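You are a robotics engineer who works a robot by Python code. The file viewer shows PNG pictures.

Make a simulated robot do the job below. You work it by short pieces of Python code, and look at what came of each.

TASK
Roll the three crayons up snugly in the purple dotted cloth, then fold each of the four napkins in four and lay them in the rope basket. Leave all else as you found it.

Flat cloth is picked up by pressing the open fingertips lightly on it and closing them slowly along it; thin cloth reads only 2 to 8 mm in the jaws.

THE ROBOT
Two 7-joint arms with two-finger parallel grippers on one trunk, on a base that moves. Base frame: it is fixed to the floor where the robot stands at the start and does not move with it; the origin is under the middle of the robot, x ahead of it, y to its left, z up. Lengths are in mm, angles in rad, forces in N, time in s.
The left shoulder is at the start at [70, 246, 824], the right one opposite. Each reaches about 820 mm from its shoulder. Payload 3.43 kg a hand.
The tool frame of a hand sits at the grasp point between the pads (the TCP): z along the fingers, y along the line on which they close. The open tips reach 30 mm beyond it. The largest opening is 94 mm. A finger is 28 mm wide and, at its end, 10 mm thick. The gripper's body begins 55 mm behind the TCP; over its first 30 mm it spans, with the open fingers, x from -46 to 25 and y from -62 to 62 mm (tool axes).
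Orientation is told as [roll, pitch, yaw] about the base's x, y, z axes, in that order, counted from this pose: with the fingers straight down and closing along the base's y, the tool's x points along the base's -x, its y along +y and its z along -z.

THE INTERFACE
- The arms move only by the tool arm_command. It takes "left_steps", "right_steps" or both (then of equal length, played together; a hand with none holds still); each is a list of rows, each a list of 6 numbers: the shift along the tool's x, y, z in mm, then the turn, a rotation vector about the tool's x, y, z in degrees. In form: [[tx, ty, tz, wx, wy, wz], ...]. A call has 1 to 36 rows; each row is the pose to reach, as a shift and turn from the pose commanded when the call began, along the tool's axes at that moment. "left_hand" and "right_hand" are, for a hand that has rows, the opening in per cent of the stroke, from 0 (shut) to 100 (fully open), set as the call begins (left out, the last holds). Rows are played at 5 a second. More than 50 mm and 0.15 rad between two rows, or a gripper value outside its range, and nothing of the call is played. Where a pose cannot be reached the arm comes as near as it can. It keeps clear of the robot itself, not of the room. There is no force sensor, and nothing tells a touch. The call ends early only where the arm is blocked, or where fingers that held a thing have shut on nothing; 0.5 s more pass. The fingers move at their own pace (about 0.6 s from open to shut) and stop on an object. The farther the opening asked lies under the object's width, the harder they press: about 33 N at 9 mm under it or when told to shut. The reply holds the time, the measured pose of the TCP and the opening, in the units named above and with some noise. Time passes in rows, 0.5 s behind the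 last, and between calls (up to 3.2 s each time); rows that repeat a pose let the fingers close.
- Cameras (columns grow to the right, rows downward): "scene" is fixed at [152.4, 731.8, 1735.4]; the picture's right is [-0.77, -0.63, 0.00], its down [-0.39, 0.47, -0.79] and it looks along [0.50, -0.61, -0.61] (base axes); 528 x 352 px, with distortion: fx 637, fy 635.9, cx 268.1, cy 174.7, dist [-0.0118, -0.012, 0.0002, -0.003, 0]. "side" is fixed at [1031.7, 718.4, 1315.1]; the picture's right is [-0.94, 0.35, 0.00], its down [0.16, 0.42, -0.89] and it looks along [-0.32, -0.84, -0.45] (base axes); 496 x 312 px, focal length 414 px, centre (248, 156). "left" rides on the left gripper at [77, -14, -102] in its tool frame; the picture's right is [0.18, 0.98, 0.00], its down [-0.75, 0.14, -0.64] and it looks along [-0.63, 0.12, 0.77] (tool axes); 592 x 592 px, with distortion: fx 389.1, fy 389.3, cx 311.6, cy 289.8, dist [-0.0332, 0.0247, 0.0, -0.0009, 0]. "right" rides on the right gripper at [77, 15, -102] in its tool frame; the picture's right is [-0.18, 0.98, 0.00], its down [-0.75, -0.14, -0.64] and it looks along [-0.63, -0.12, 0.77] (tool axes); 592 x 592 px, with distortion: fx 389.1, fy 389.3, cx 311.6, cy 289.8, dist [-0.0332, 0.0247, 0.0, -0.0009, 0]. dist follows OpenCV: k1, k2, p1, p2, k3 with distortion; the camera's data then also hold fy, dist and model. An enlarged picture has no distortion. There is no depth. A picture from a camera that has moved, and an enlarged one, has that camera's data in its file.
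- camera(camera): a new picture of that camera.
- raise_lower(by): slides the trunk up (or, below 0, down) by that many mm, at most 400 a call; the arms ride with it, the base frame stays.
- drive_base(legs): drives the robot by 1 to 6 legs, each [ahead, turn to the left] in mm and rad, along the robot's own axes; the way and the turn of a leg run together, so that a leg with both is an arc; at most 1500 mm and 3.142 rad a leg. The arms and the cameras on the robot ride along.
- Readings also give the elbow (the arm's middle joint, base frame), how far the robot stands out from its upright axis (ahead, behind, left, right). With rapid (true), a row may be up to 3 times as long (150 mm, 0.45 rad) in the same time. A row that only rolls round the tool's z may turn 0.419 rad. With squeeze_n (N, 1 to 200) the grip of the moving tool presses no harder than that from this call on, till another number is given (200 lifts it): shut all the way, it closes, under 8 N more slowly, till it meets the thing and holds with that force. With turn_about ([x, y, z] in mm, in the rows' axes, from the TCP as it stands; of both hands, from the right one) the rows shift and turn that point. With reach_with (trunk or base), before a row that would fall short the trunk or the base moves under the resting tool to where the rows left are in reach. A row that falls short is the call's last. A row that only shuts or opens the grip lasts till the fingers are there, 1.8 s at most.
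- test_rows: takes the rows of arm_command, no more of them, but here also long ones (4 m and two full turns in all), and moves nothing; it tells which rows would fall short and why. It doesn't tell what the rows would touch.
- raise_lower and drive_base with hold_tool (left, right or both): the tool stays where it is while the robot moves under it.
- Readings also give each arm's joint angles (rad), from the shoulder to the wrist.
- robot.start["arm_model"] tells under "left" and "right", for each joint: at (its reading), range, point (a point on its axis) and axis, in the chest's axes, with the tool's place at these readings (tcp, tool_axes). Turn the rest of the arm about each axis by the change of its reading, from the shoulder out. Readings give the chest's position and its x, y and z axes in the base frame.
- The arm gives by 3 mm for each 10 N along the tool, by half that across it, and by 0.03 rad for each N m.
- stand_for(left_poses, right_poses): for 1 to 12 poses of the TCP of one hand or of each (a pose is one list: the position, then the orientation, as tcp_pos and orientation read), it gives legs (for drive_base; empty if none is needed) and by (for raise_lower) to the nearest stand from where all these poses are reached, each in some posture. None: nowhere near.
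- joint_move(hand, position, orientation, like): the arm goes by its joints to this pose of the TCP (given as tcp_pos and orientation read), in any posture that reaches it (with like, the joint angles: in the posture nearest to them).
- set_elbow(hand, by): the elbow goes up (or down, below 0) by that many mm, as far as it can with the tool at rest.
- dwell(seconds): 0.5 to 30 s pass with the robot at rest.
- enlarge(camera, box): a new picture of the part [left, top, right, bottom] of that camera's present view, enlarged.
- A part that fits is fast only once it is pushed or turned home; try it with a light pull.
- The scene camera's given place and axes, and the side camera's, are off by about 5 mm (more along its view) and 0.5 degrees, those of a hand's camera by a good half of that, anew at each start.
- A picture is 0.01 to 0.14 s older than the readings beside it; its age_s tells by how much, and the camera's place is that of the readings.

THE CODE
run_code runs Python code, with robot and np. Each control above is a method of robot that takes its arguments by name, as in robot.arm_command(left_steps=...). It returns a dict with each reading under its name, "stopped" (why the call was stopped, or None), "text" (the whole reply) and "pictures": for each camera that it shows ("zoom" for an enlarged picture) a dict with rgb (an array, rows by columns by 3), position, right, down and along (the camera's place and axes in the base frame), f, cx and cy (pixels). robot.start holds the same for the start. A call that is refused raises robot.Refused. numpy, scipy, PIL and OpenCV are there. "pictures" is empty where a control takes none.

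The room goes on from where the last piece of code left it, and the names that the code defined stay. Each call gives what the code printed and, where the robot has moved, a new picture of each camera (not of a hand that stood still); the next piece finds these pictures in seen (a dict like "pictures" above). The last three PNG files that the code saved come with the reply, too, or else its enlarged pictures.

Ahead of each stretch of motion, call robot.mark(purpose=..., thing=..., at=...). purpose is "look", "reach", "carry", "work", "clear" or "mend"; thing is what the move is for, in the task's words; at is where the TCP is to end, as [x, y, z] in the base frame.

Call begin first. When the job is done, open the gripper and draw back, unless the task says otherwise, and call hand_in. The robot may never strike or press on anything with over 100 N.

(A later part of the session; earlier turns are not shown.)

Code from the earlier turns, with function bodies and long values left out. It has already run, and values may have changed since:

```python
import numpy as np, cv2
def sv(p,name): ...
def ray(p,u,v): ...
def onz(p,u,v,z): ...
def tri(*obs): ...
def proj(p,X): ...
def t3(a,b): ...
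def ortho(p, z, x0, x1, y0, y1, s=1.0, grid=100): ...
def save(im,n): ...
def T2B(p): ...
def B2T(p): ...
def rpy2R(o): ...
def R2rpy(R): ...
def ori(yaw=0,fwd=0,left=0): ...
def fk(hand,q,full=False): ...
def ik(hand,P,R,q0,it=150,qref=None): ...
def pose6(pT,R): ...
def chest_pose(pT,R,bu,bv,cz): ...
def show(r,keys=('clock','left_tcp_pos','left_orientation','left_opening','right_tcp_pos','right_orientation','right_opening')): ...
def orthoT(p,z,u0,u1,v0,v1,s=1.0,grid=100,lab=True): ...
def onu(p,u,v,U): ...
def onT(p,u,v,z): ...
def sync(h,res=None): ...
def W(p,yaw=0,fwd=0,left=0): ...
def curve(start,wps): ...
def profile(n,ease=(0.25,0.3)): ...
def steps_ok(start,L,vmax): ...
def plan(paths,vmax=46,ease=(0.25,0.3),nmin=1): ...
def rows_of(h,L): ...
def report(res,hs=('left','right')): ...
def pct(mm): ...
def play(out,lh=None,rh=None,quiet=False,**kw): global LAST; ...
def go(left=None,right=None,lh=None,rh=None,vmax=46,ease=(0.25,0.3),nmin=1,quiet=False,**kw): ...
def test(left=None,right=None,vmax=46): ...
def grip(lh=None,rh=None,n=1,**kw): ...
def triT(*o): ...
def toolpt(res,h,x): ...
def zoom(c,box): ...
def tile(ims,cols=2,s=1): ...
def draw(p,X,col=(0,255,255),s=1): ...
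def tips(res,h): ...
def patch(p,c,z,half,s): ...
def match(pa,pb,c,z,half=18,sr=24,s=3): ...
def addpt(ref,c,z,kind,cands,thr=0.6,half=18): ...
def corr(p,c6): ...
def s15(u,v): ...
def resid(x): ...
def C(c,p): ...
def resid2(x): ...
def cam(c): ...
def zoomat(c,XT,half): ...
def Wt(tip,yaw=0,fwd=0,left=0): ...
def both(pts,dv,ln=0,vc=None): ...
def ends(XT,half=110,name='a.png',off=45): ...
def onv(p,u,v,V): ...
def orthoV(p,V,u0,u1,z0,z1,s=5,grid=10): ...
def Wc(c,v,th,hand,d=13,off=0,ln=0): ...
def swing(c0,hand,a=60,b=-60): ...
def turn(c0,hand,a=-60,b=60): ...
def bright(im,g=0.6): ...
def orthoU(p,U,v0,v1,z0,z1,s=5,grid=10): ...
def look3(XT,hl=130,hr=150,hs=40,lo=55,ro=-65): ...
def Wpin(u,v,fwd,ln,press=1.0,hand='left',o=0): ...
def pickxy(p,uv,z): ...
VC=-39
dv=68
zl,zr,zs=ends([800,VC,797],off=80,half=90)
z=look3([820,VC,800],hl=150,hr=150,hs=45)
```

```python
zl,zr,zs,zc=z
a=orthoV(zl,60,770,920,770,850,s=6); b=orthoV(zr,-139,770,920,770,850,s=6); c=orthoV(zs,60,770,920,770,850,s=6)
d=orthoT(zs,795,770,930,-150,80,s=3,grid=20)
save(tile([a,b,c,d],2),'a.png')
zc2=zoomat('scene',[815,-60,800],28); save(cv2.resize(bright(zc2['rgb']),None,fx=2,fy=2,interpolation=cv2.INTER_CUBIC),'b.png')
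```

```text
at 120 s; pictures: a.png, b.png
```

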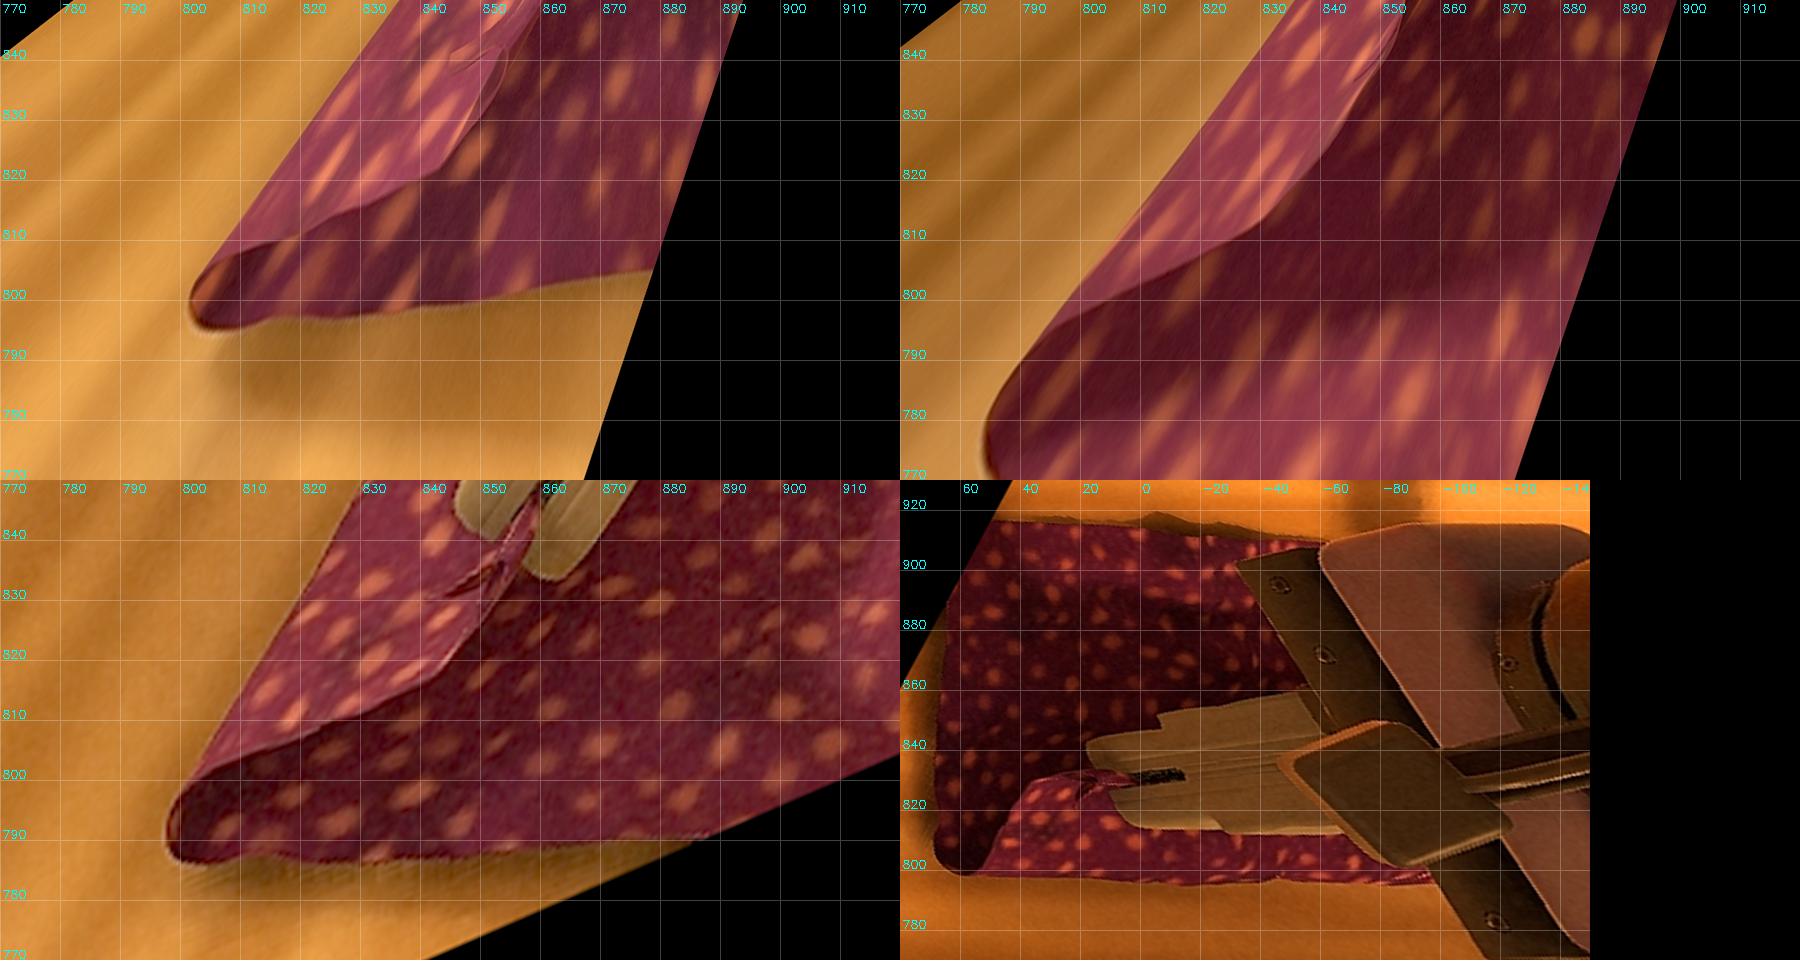

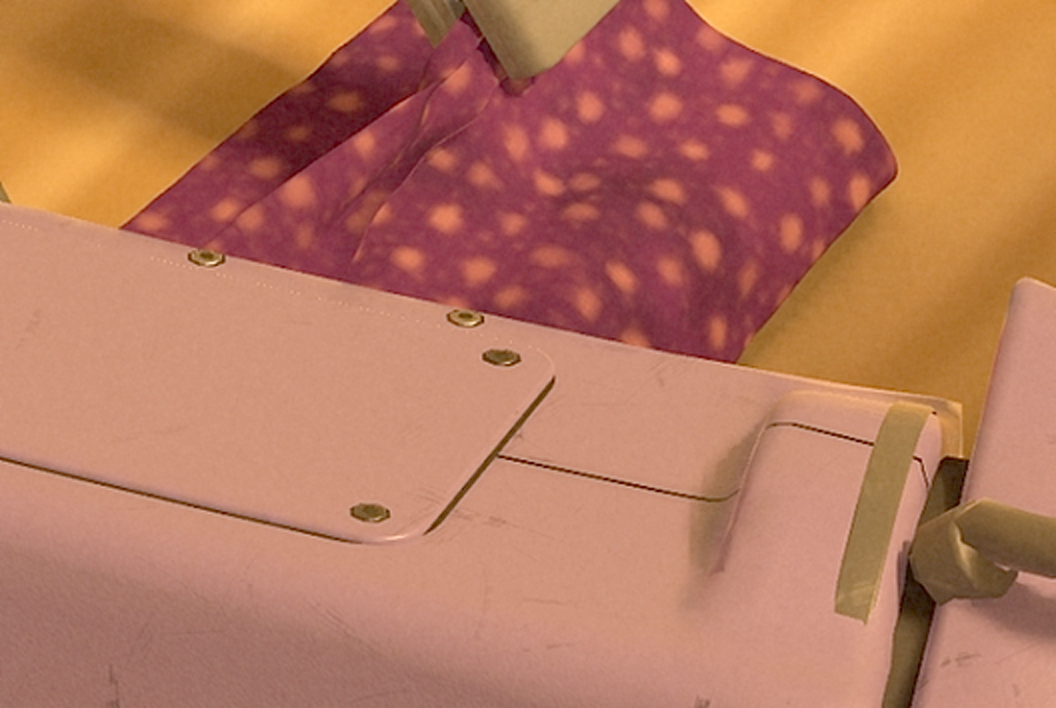

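```python
from scipy import ndimage as ndi
def ogray(p,z,u0,u1,v0,v1,s):
    im=orthoT(p,z,u0,u1,v0,v1,s,grid=0).astype(np.float32)
    return np.log(im[...,0]*0.5+im[...,1]*1.0+8)
def sweep(p,q,u0,u1,v0,v1,zs_,s=2,sig=4):
    best=None
    sc=[]
    for z_ in zs_:
        a=ogray(p,z_,u0,u1,v0,v1,s); b=ogray(q,z_,u0,u1,v0,v1,s)
        a=ndi.gaussian_filter(a,0.6*s); b=ndi.gaussian_filter(b,0.6*s)
        a-=ndi.gaussian_filter(a,3*s); b-=ndi.gaussian_filter(b,3*s)
        g=lambda x: ndi.gaussian_filter(x,sig*s)
        sc.append(g(a*b)/np.sqrt(g(a*a)*g(b*b)+1e-9))
    sc=np.array(sc); return np.array(zs_)[sc.argmax(0)],sc.max(0)
def hshow(H,Q,u0,u1,v0,v1,s,zlo,zhi,qmin=0.5,k=2,grid=20):
    im=cv2.applyColorMap(np.clip((H-zlo)/(zhi-zlo)*255,0,255).astype(np.uint8),cv2.COLORMAP_JET)[...,::-1].copy(); im[Q<qmin]=0
    im=cv2.resize(im,None,fx=k,fy=k,interpolation=cv2.INTER_NEAREST); s=s*k
    for x in np.arange(np.ceil(u0/grid)*grid,u1,grid):
        r=int(round((u1-x)*s)); cv2.line(im,(0,r),(im.shape[1],r),(128,128,128),1); cv2.putText(im,str(int(x)),(2,r-2),0,0.4,(255,255,255),1)
    for y in np.arange(np.ceil(v0/grid)*grid,v1,grid):
        c=int(round((v1-y)*s)); cv2.line(im,(c,0),(c,im.shape[0]),(128,128,128),1); cv2.putText(im,str(int(y)),(c+2,12),0,0.4,(255,255,255),1)
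    return im
print([B2T(p['position']).round() for p in (zl,zr,zs,zc)])
pl=cam('left'); pr=cam('right')
zr2=zoomat('right',[820,-90,800],130); zl2=zoomat('left',[820,10,800],130)
B=(780,900,-160,70)
ims=[]
for p,q in ((zr2,zc),(zl2,zs)):
    H,Q=sweep(p,q,*B,np.arange(774,835,1.0),s=2,sig=4)
    ims.append(hshow(H,Q,*B,2,775,830,0.55))
for p in (zr2,zc,zl2,zs): ims.append(bright(orthoT(p,808,*B,s=4,grid=20)))
save(tile(ims,2),'a.png')
```

```text
[array([904., 105., 941.]), array([ 910., -188.,  945.]), array([1121.,  578., 1309.]), array([ 247.,  710., 1737.])]
at 120 s; pictures: a.png
```

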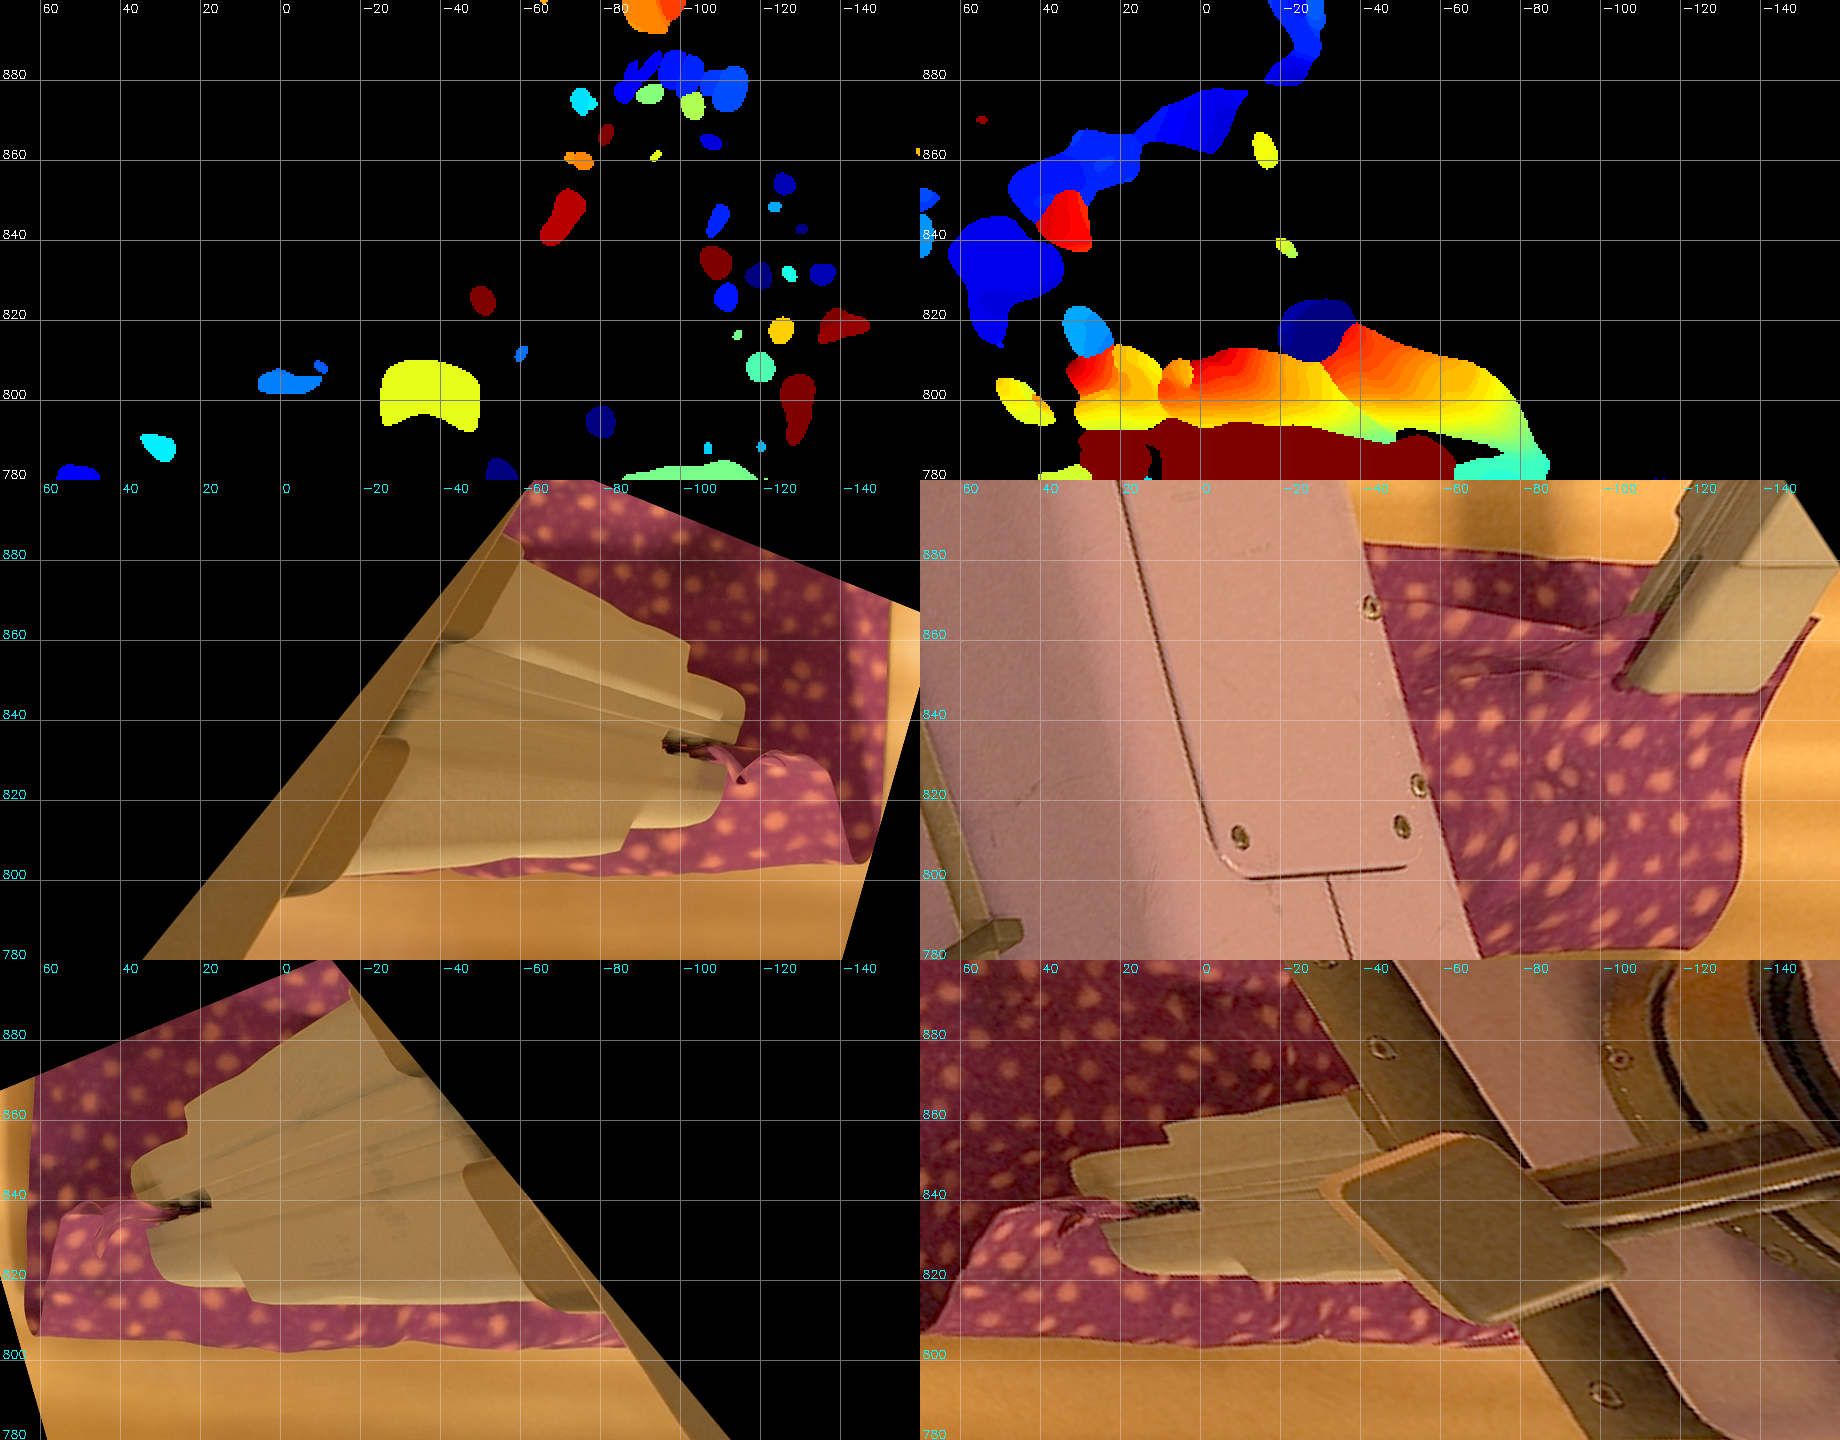

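```python
r=go(**both([(850,808,33),(848,798,28),(842,789,22)],dv),vmax=8,ease=(0.1,0.35))
z=look3([820,VC,795],hl=150,hr=150,hs=45)
zl,zr,zs,zc=z
a=orthoV(zl,54,770,920,770,850,s=6); b=orthoV(zr,-148,770,920,770,850,s=6); c=orthoV(zs,54,770,920,770,850,s=6)
d=orthoT(zs,800,770,930,-150,80,s=3,grid=20)
save(tile([a,b,c,d],2),'b.png')
```

```text
left T [853.7  29.1 816.8] err [ 0.4  0.1 -0. ] rot [-0.1  0.1 -0.2] open 1.9 q [ 1.64  0.48  1.21  1.62 -0.65 -1.71 -0.02] elb [ 758.  301. 1100.]
right T [ 853.  -107.6  816.8] err [-0.3 -0.6 -0. ] rot [ 0.1  0.1 -0. ] open 2.3 q [ 1.51  0.42  1.37  1.56 -0.7  -1.83  0.1 ] elb [ 764. -393. 1069.]
t 123.7 chest z 1090.7
at 124 s; pictures: scene, right, left, side, a.png, b.png
```

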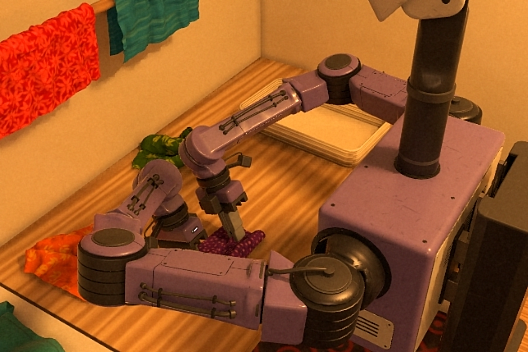

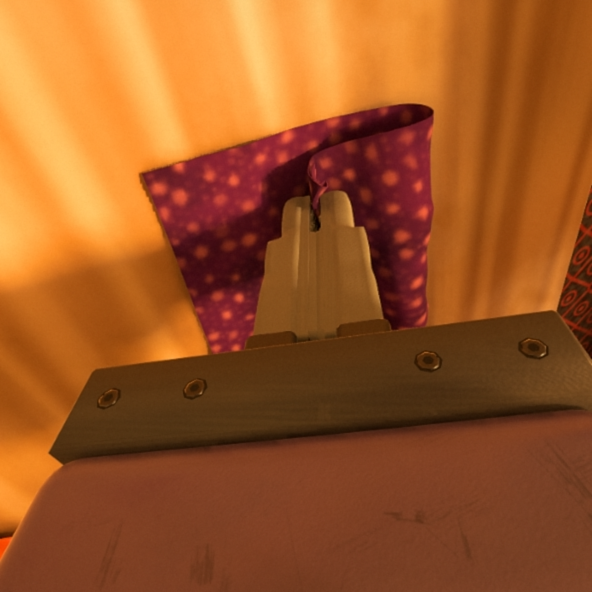

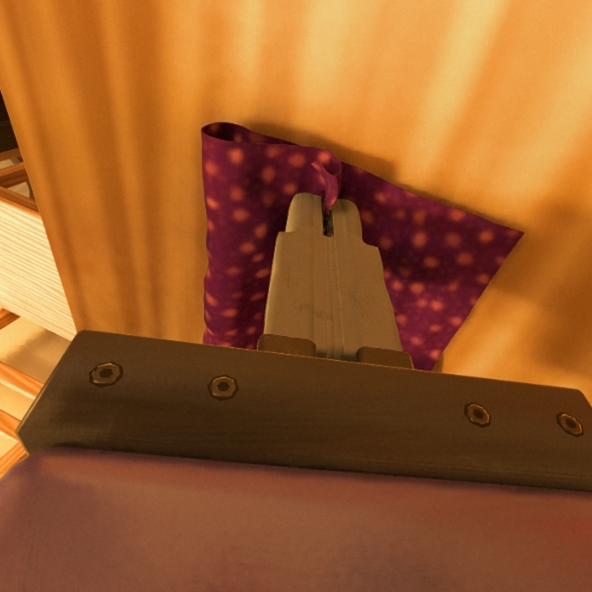

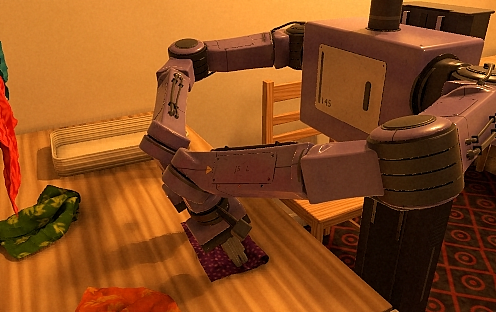

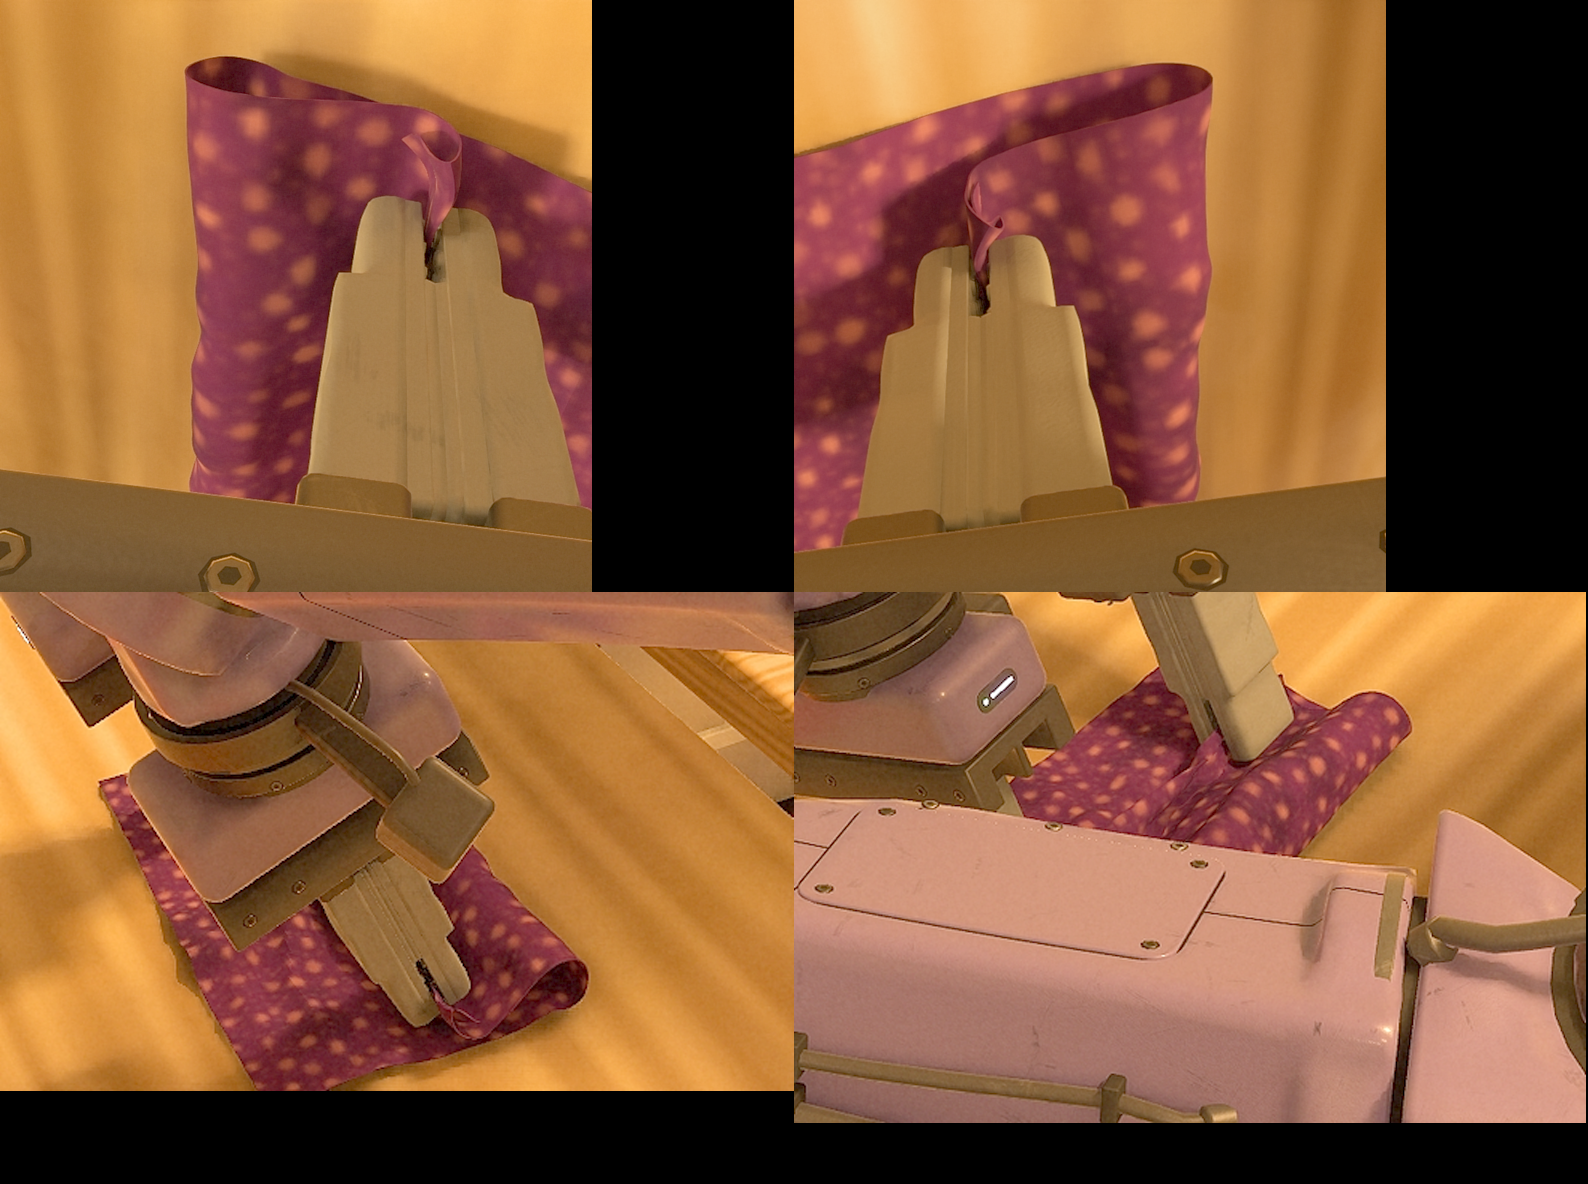

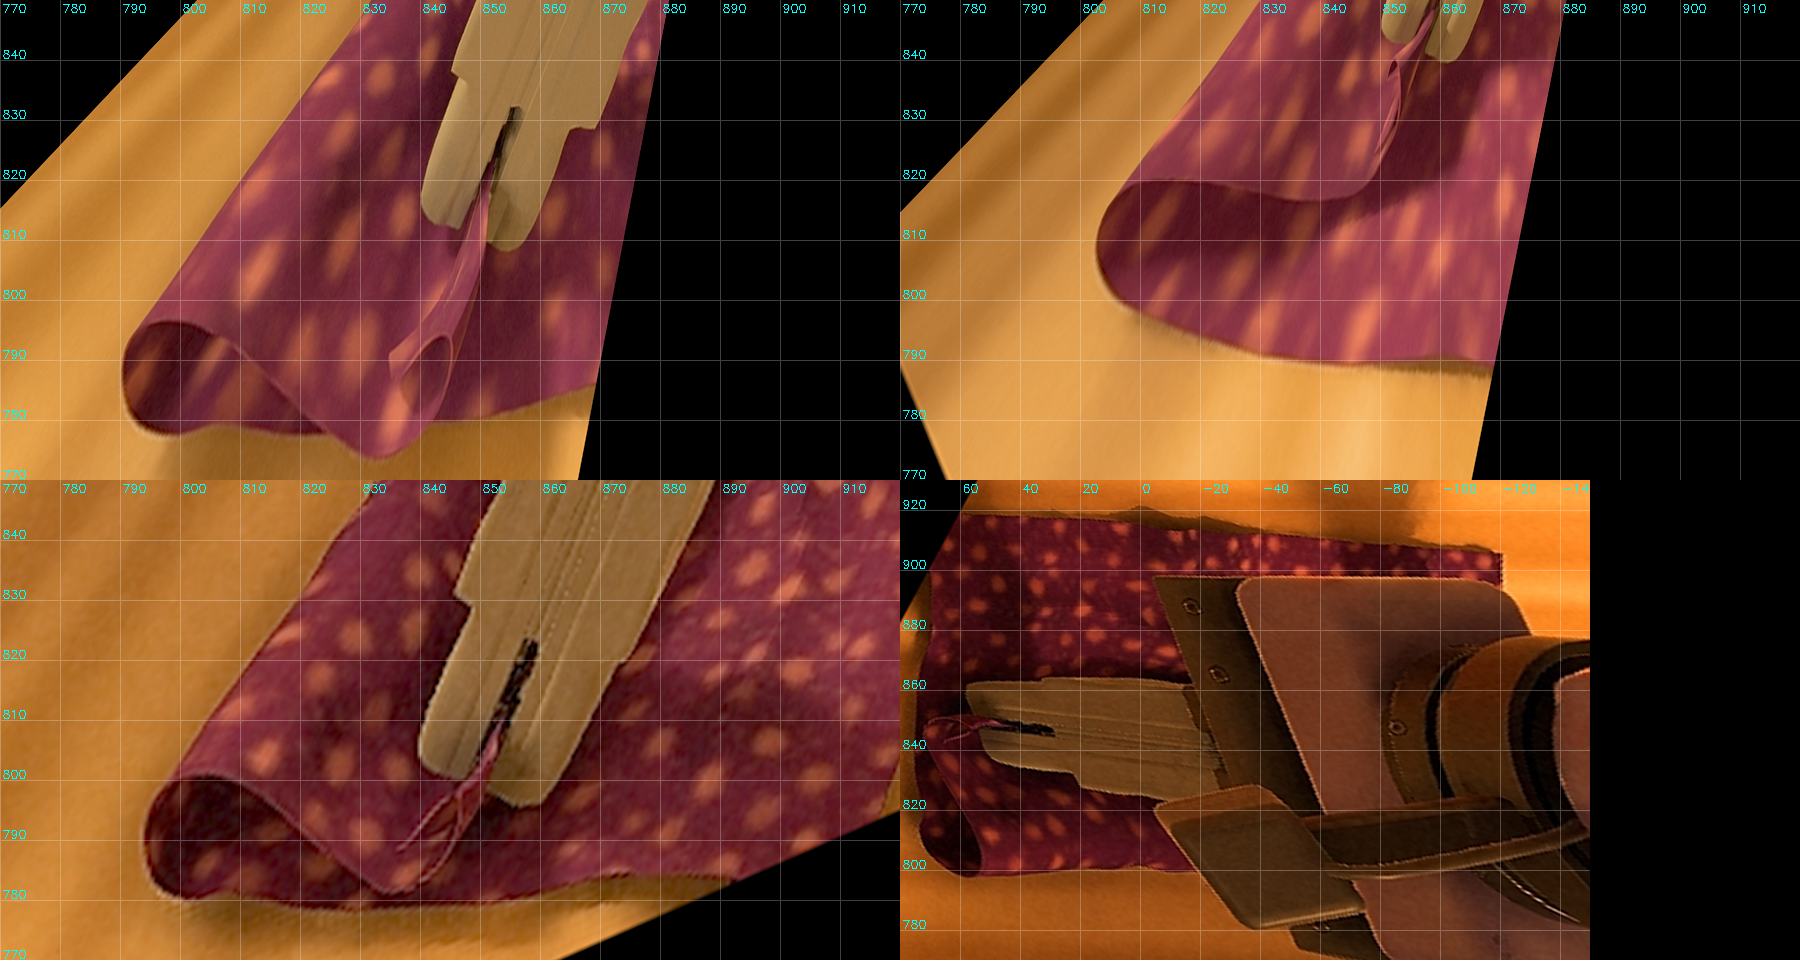

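```python
pl=cam('left'); pr=cam('right'); zs=zoomat('side',[880,-40,782],48); zc=zoomat('scene',[880,-40,782],48)
B=(780,960,-170,80)
save(tile([bright(orthoT(p,781,*B,s=3.5,grid=20)) for p in (pl,pr,zs,zc)],2),'a.png')
zl=zoomat('left',[905,30,782],90); zr=zoomat('right',[900,-110,782],90)
save(tile([bright(zl['rgb']),bright(zr['rgb']),bright(zs['rgb']),bright(zc['rgb'])],2),'b.png')
```

```text
at 124 s; pictures: a.png, b.png
```

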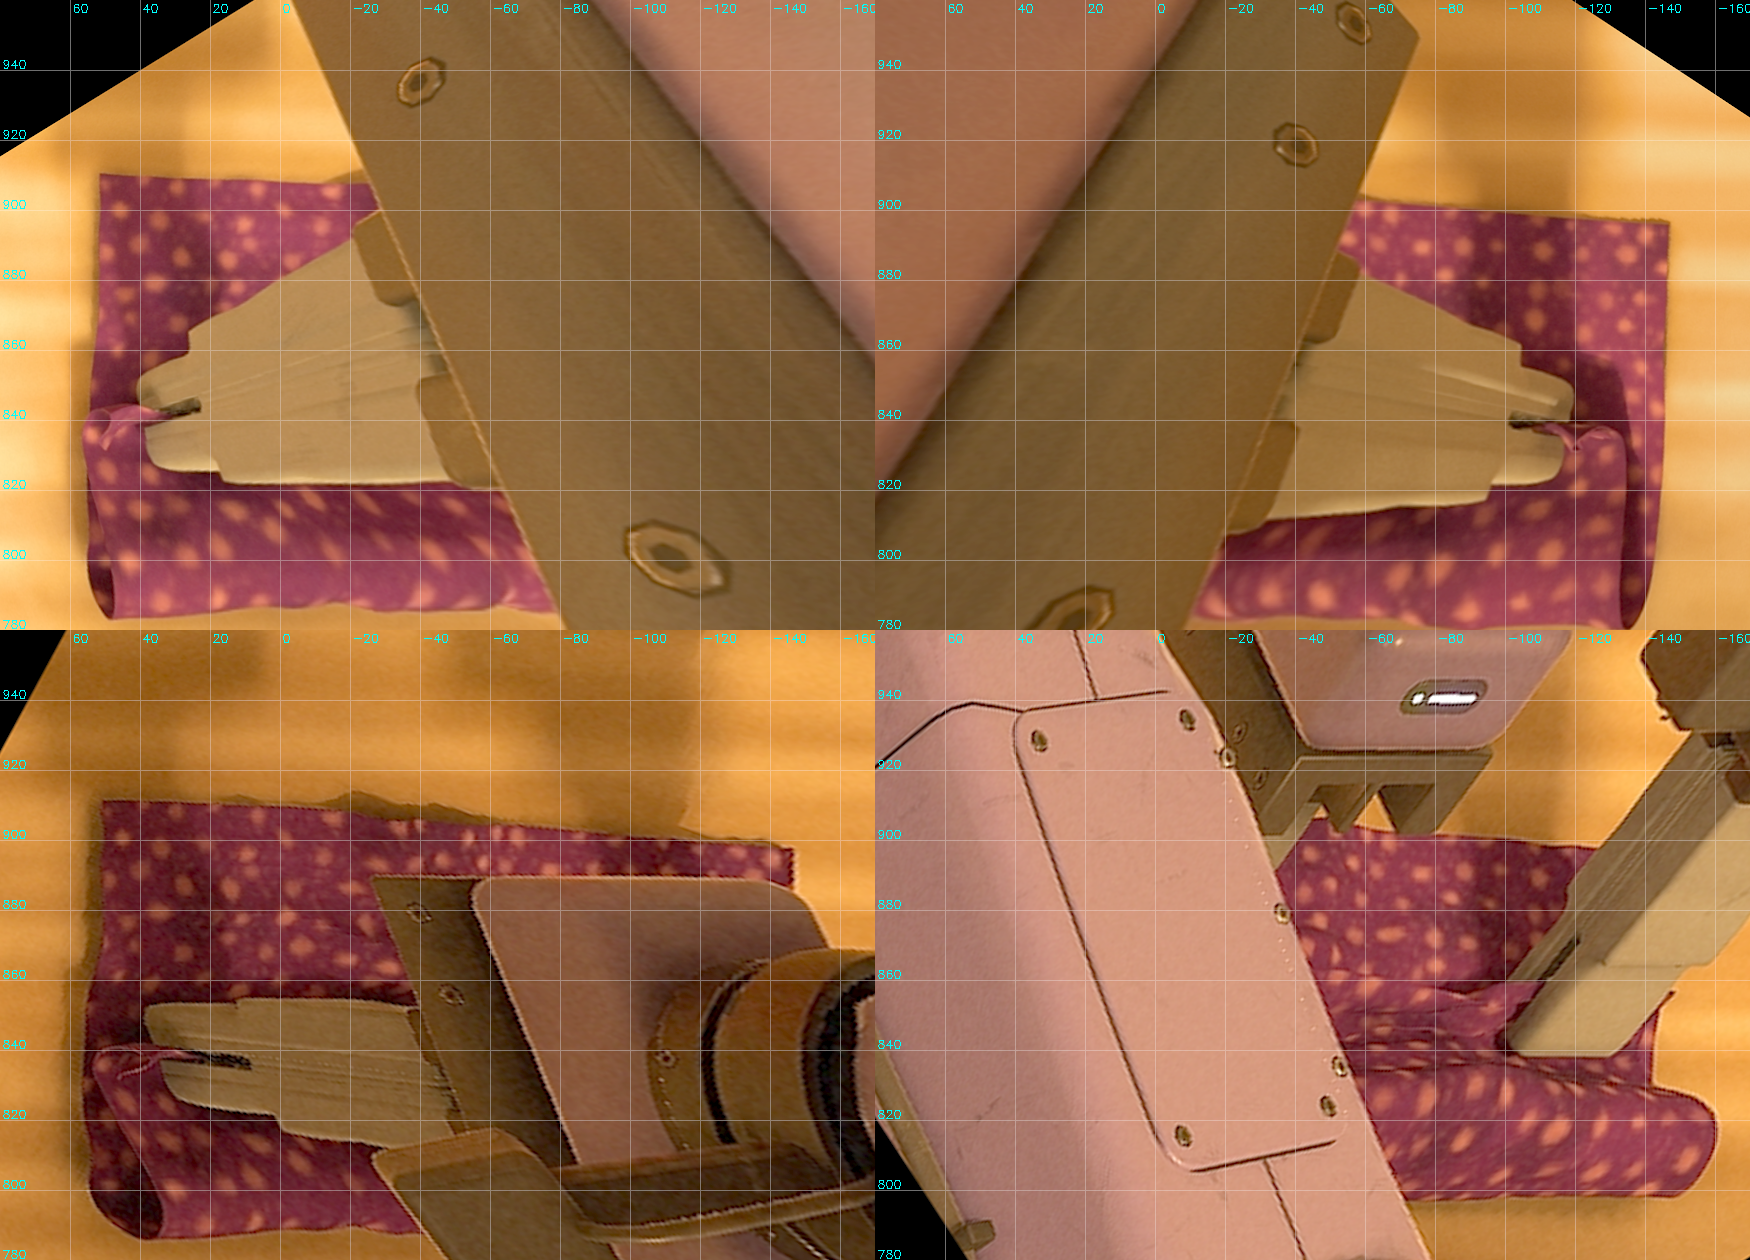

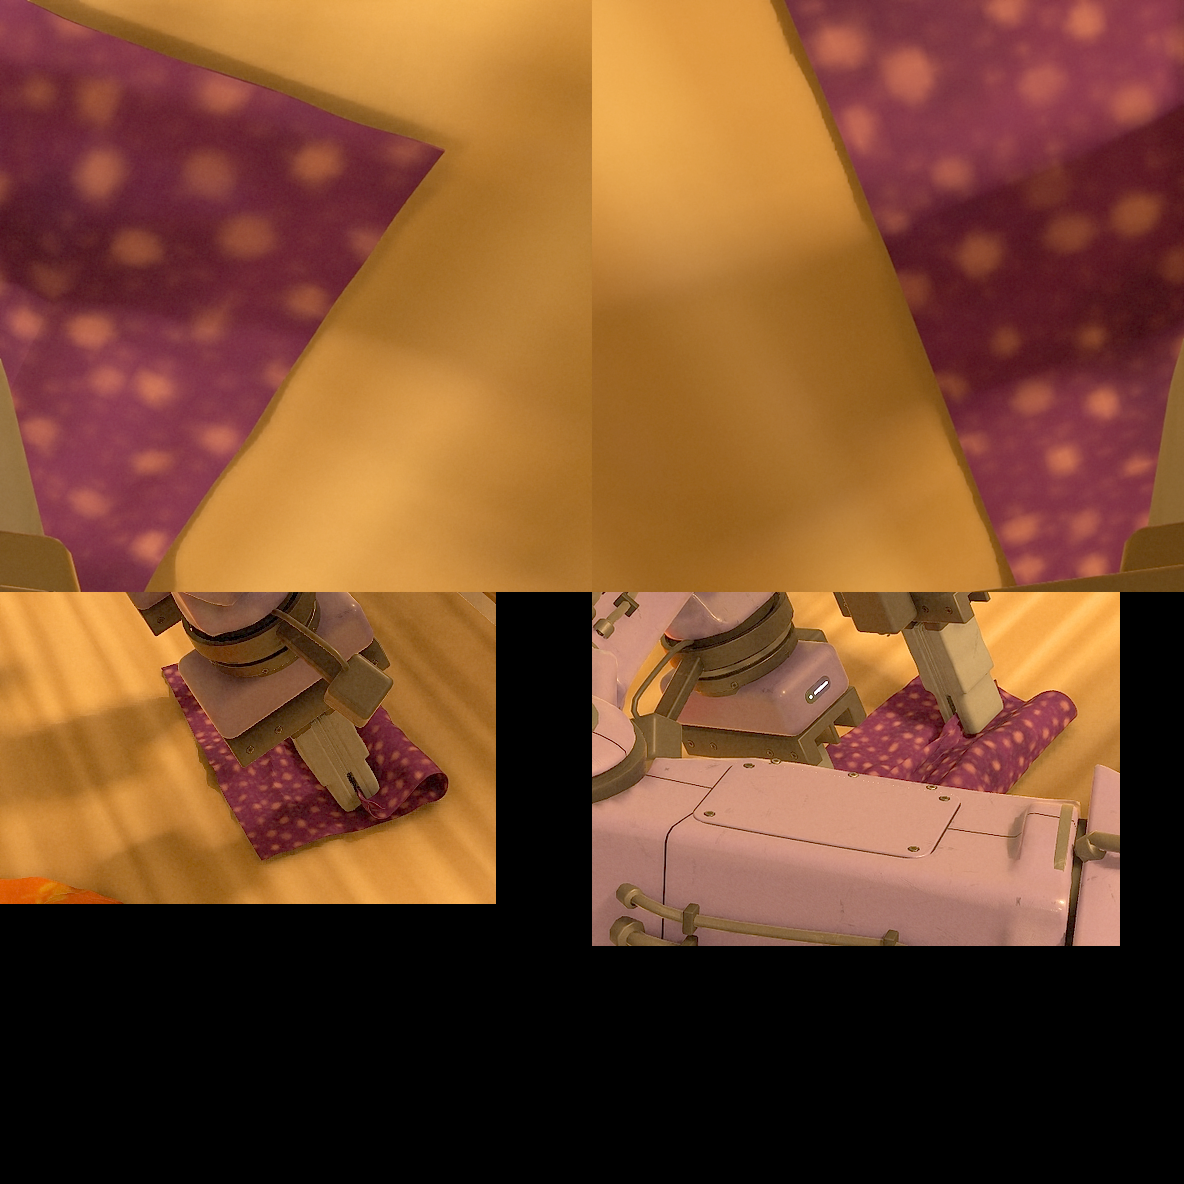

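```python
def two(ptsL,ptsR,vL,vR,ln=0):
    return dict(left=[Wt([u,vL,z],-90,f,ln) for u,z,f in ptsL],right=[Wt([u,vR,z],90,f,-ln) for u,z,f in ptsR])
robot.mark(purpose='clear',thing='purple dotted cloth',at=list(Wt([858,29,793],-90,16,0)[0]))
r=go(**both([(843,789,22)],dv),lh=10,rh=10,nmin=2,quiet=True)
print(r['left'].get('opening') if 'left' in r and isinstance(r['left'],dict) else '')
robot.mark(purpose='reach',thing='purple dotted cloth',at=list(Wt([893,22,779],-90,0,0)[0]))
L=[Wt([856,29,790],-90,18),Wt([874,26,797],-90,10),Wt([893,22,800],-90,0)]
R=[Wt([856,-107,790],90,18),Wt([870,-110,797],90,10),Wt([884,-112,800],90,0)]
r=go(left=L,right=R,vmax=12)
z=look3([850,-45,790],hl=190,hr=190,hs=48)
pl=cam('left'); pr=cam('right')
B=(780,960,-170,80)
save(tile([bright(orthoT(p,781,*B,s=3.5,grid=20)) for p in (pl,pr,z[2],z[3])],2),'b.png')
```

```text
left T [893.7  22.1 829.9] err [ 0.7  0.1 -0.1] rot [ 0.   0.1 -0.2] open 9.9 q [ 1.73  0.52  1.2   1.76 -1.05 -1.5   0.07] elb [ 753.  310. 1120.]
right T [ 883.8 -112.4  830. ] err [-0.2 -0.4  0. ] rot [ 0.   0.1 -0. ] open 10.3 q [ 1.56  0.51  1.4   1.76 -1.11 -1.67  0.2 ] elb [ 755. -417. 1080.]
t 131.7 chest z 1088.0
at 132 s; pictures: scene, right, left, side, a.png, b.png
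```

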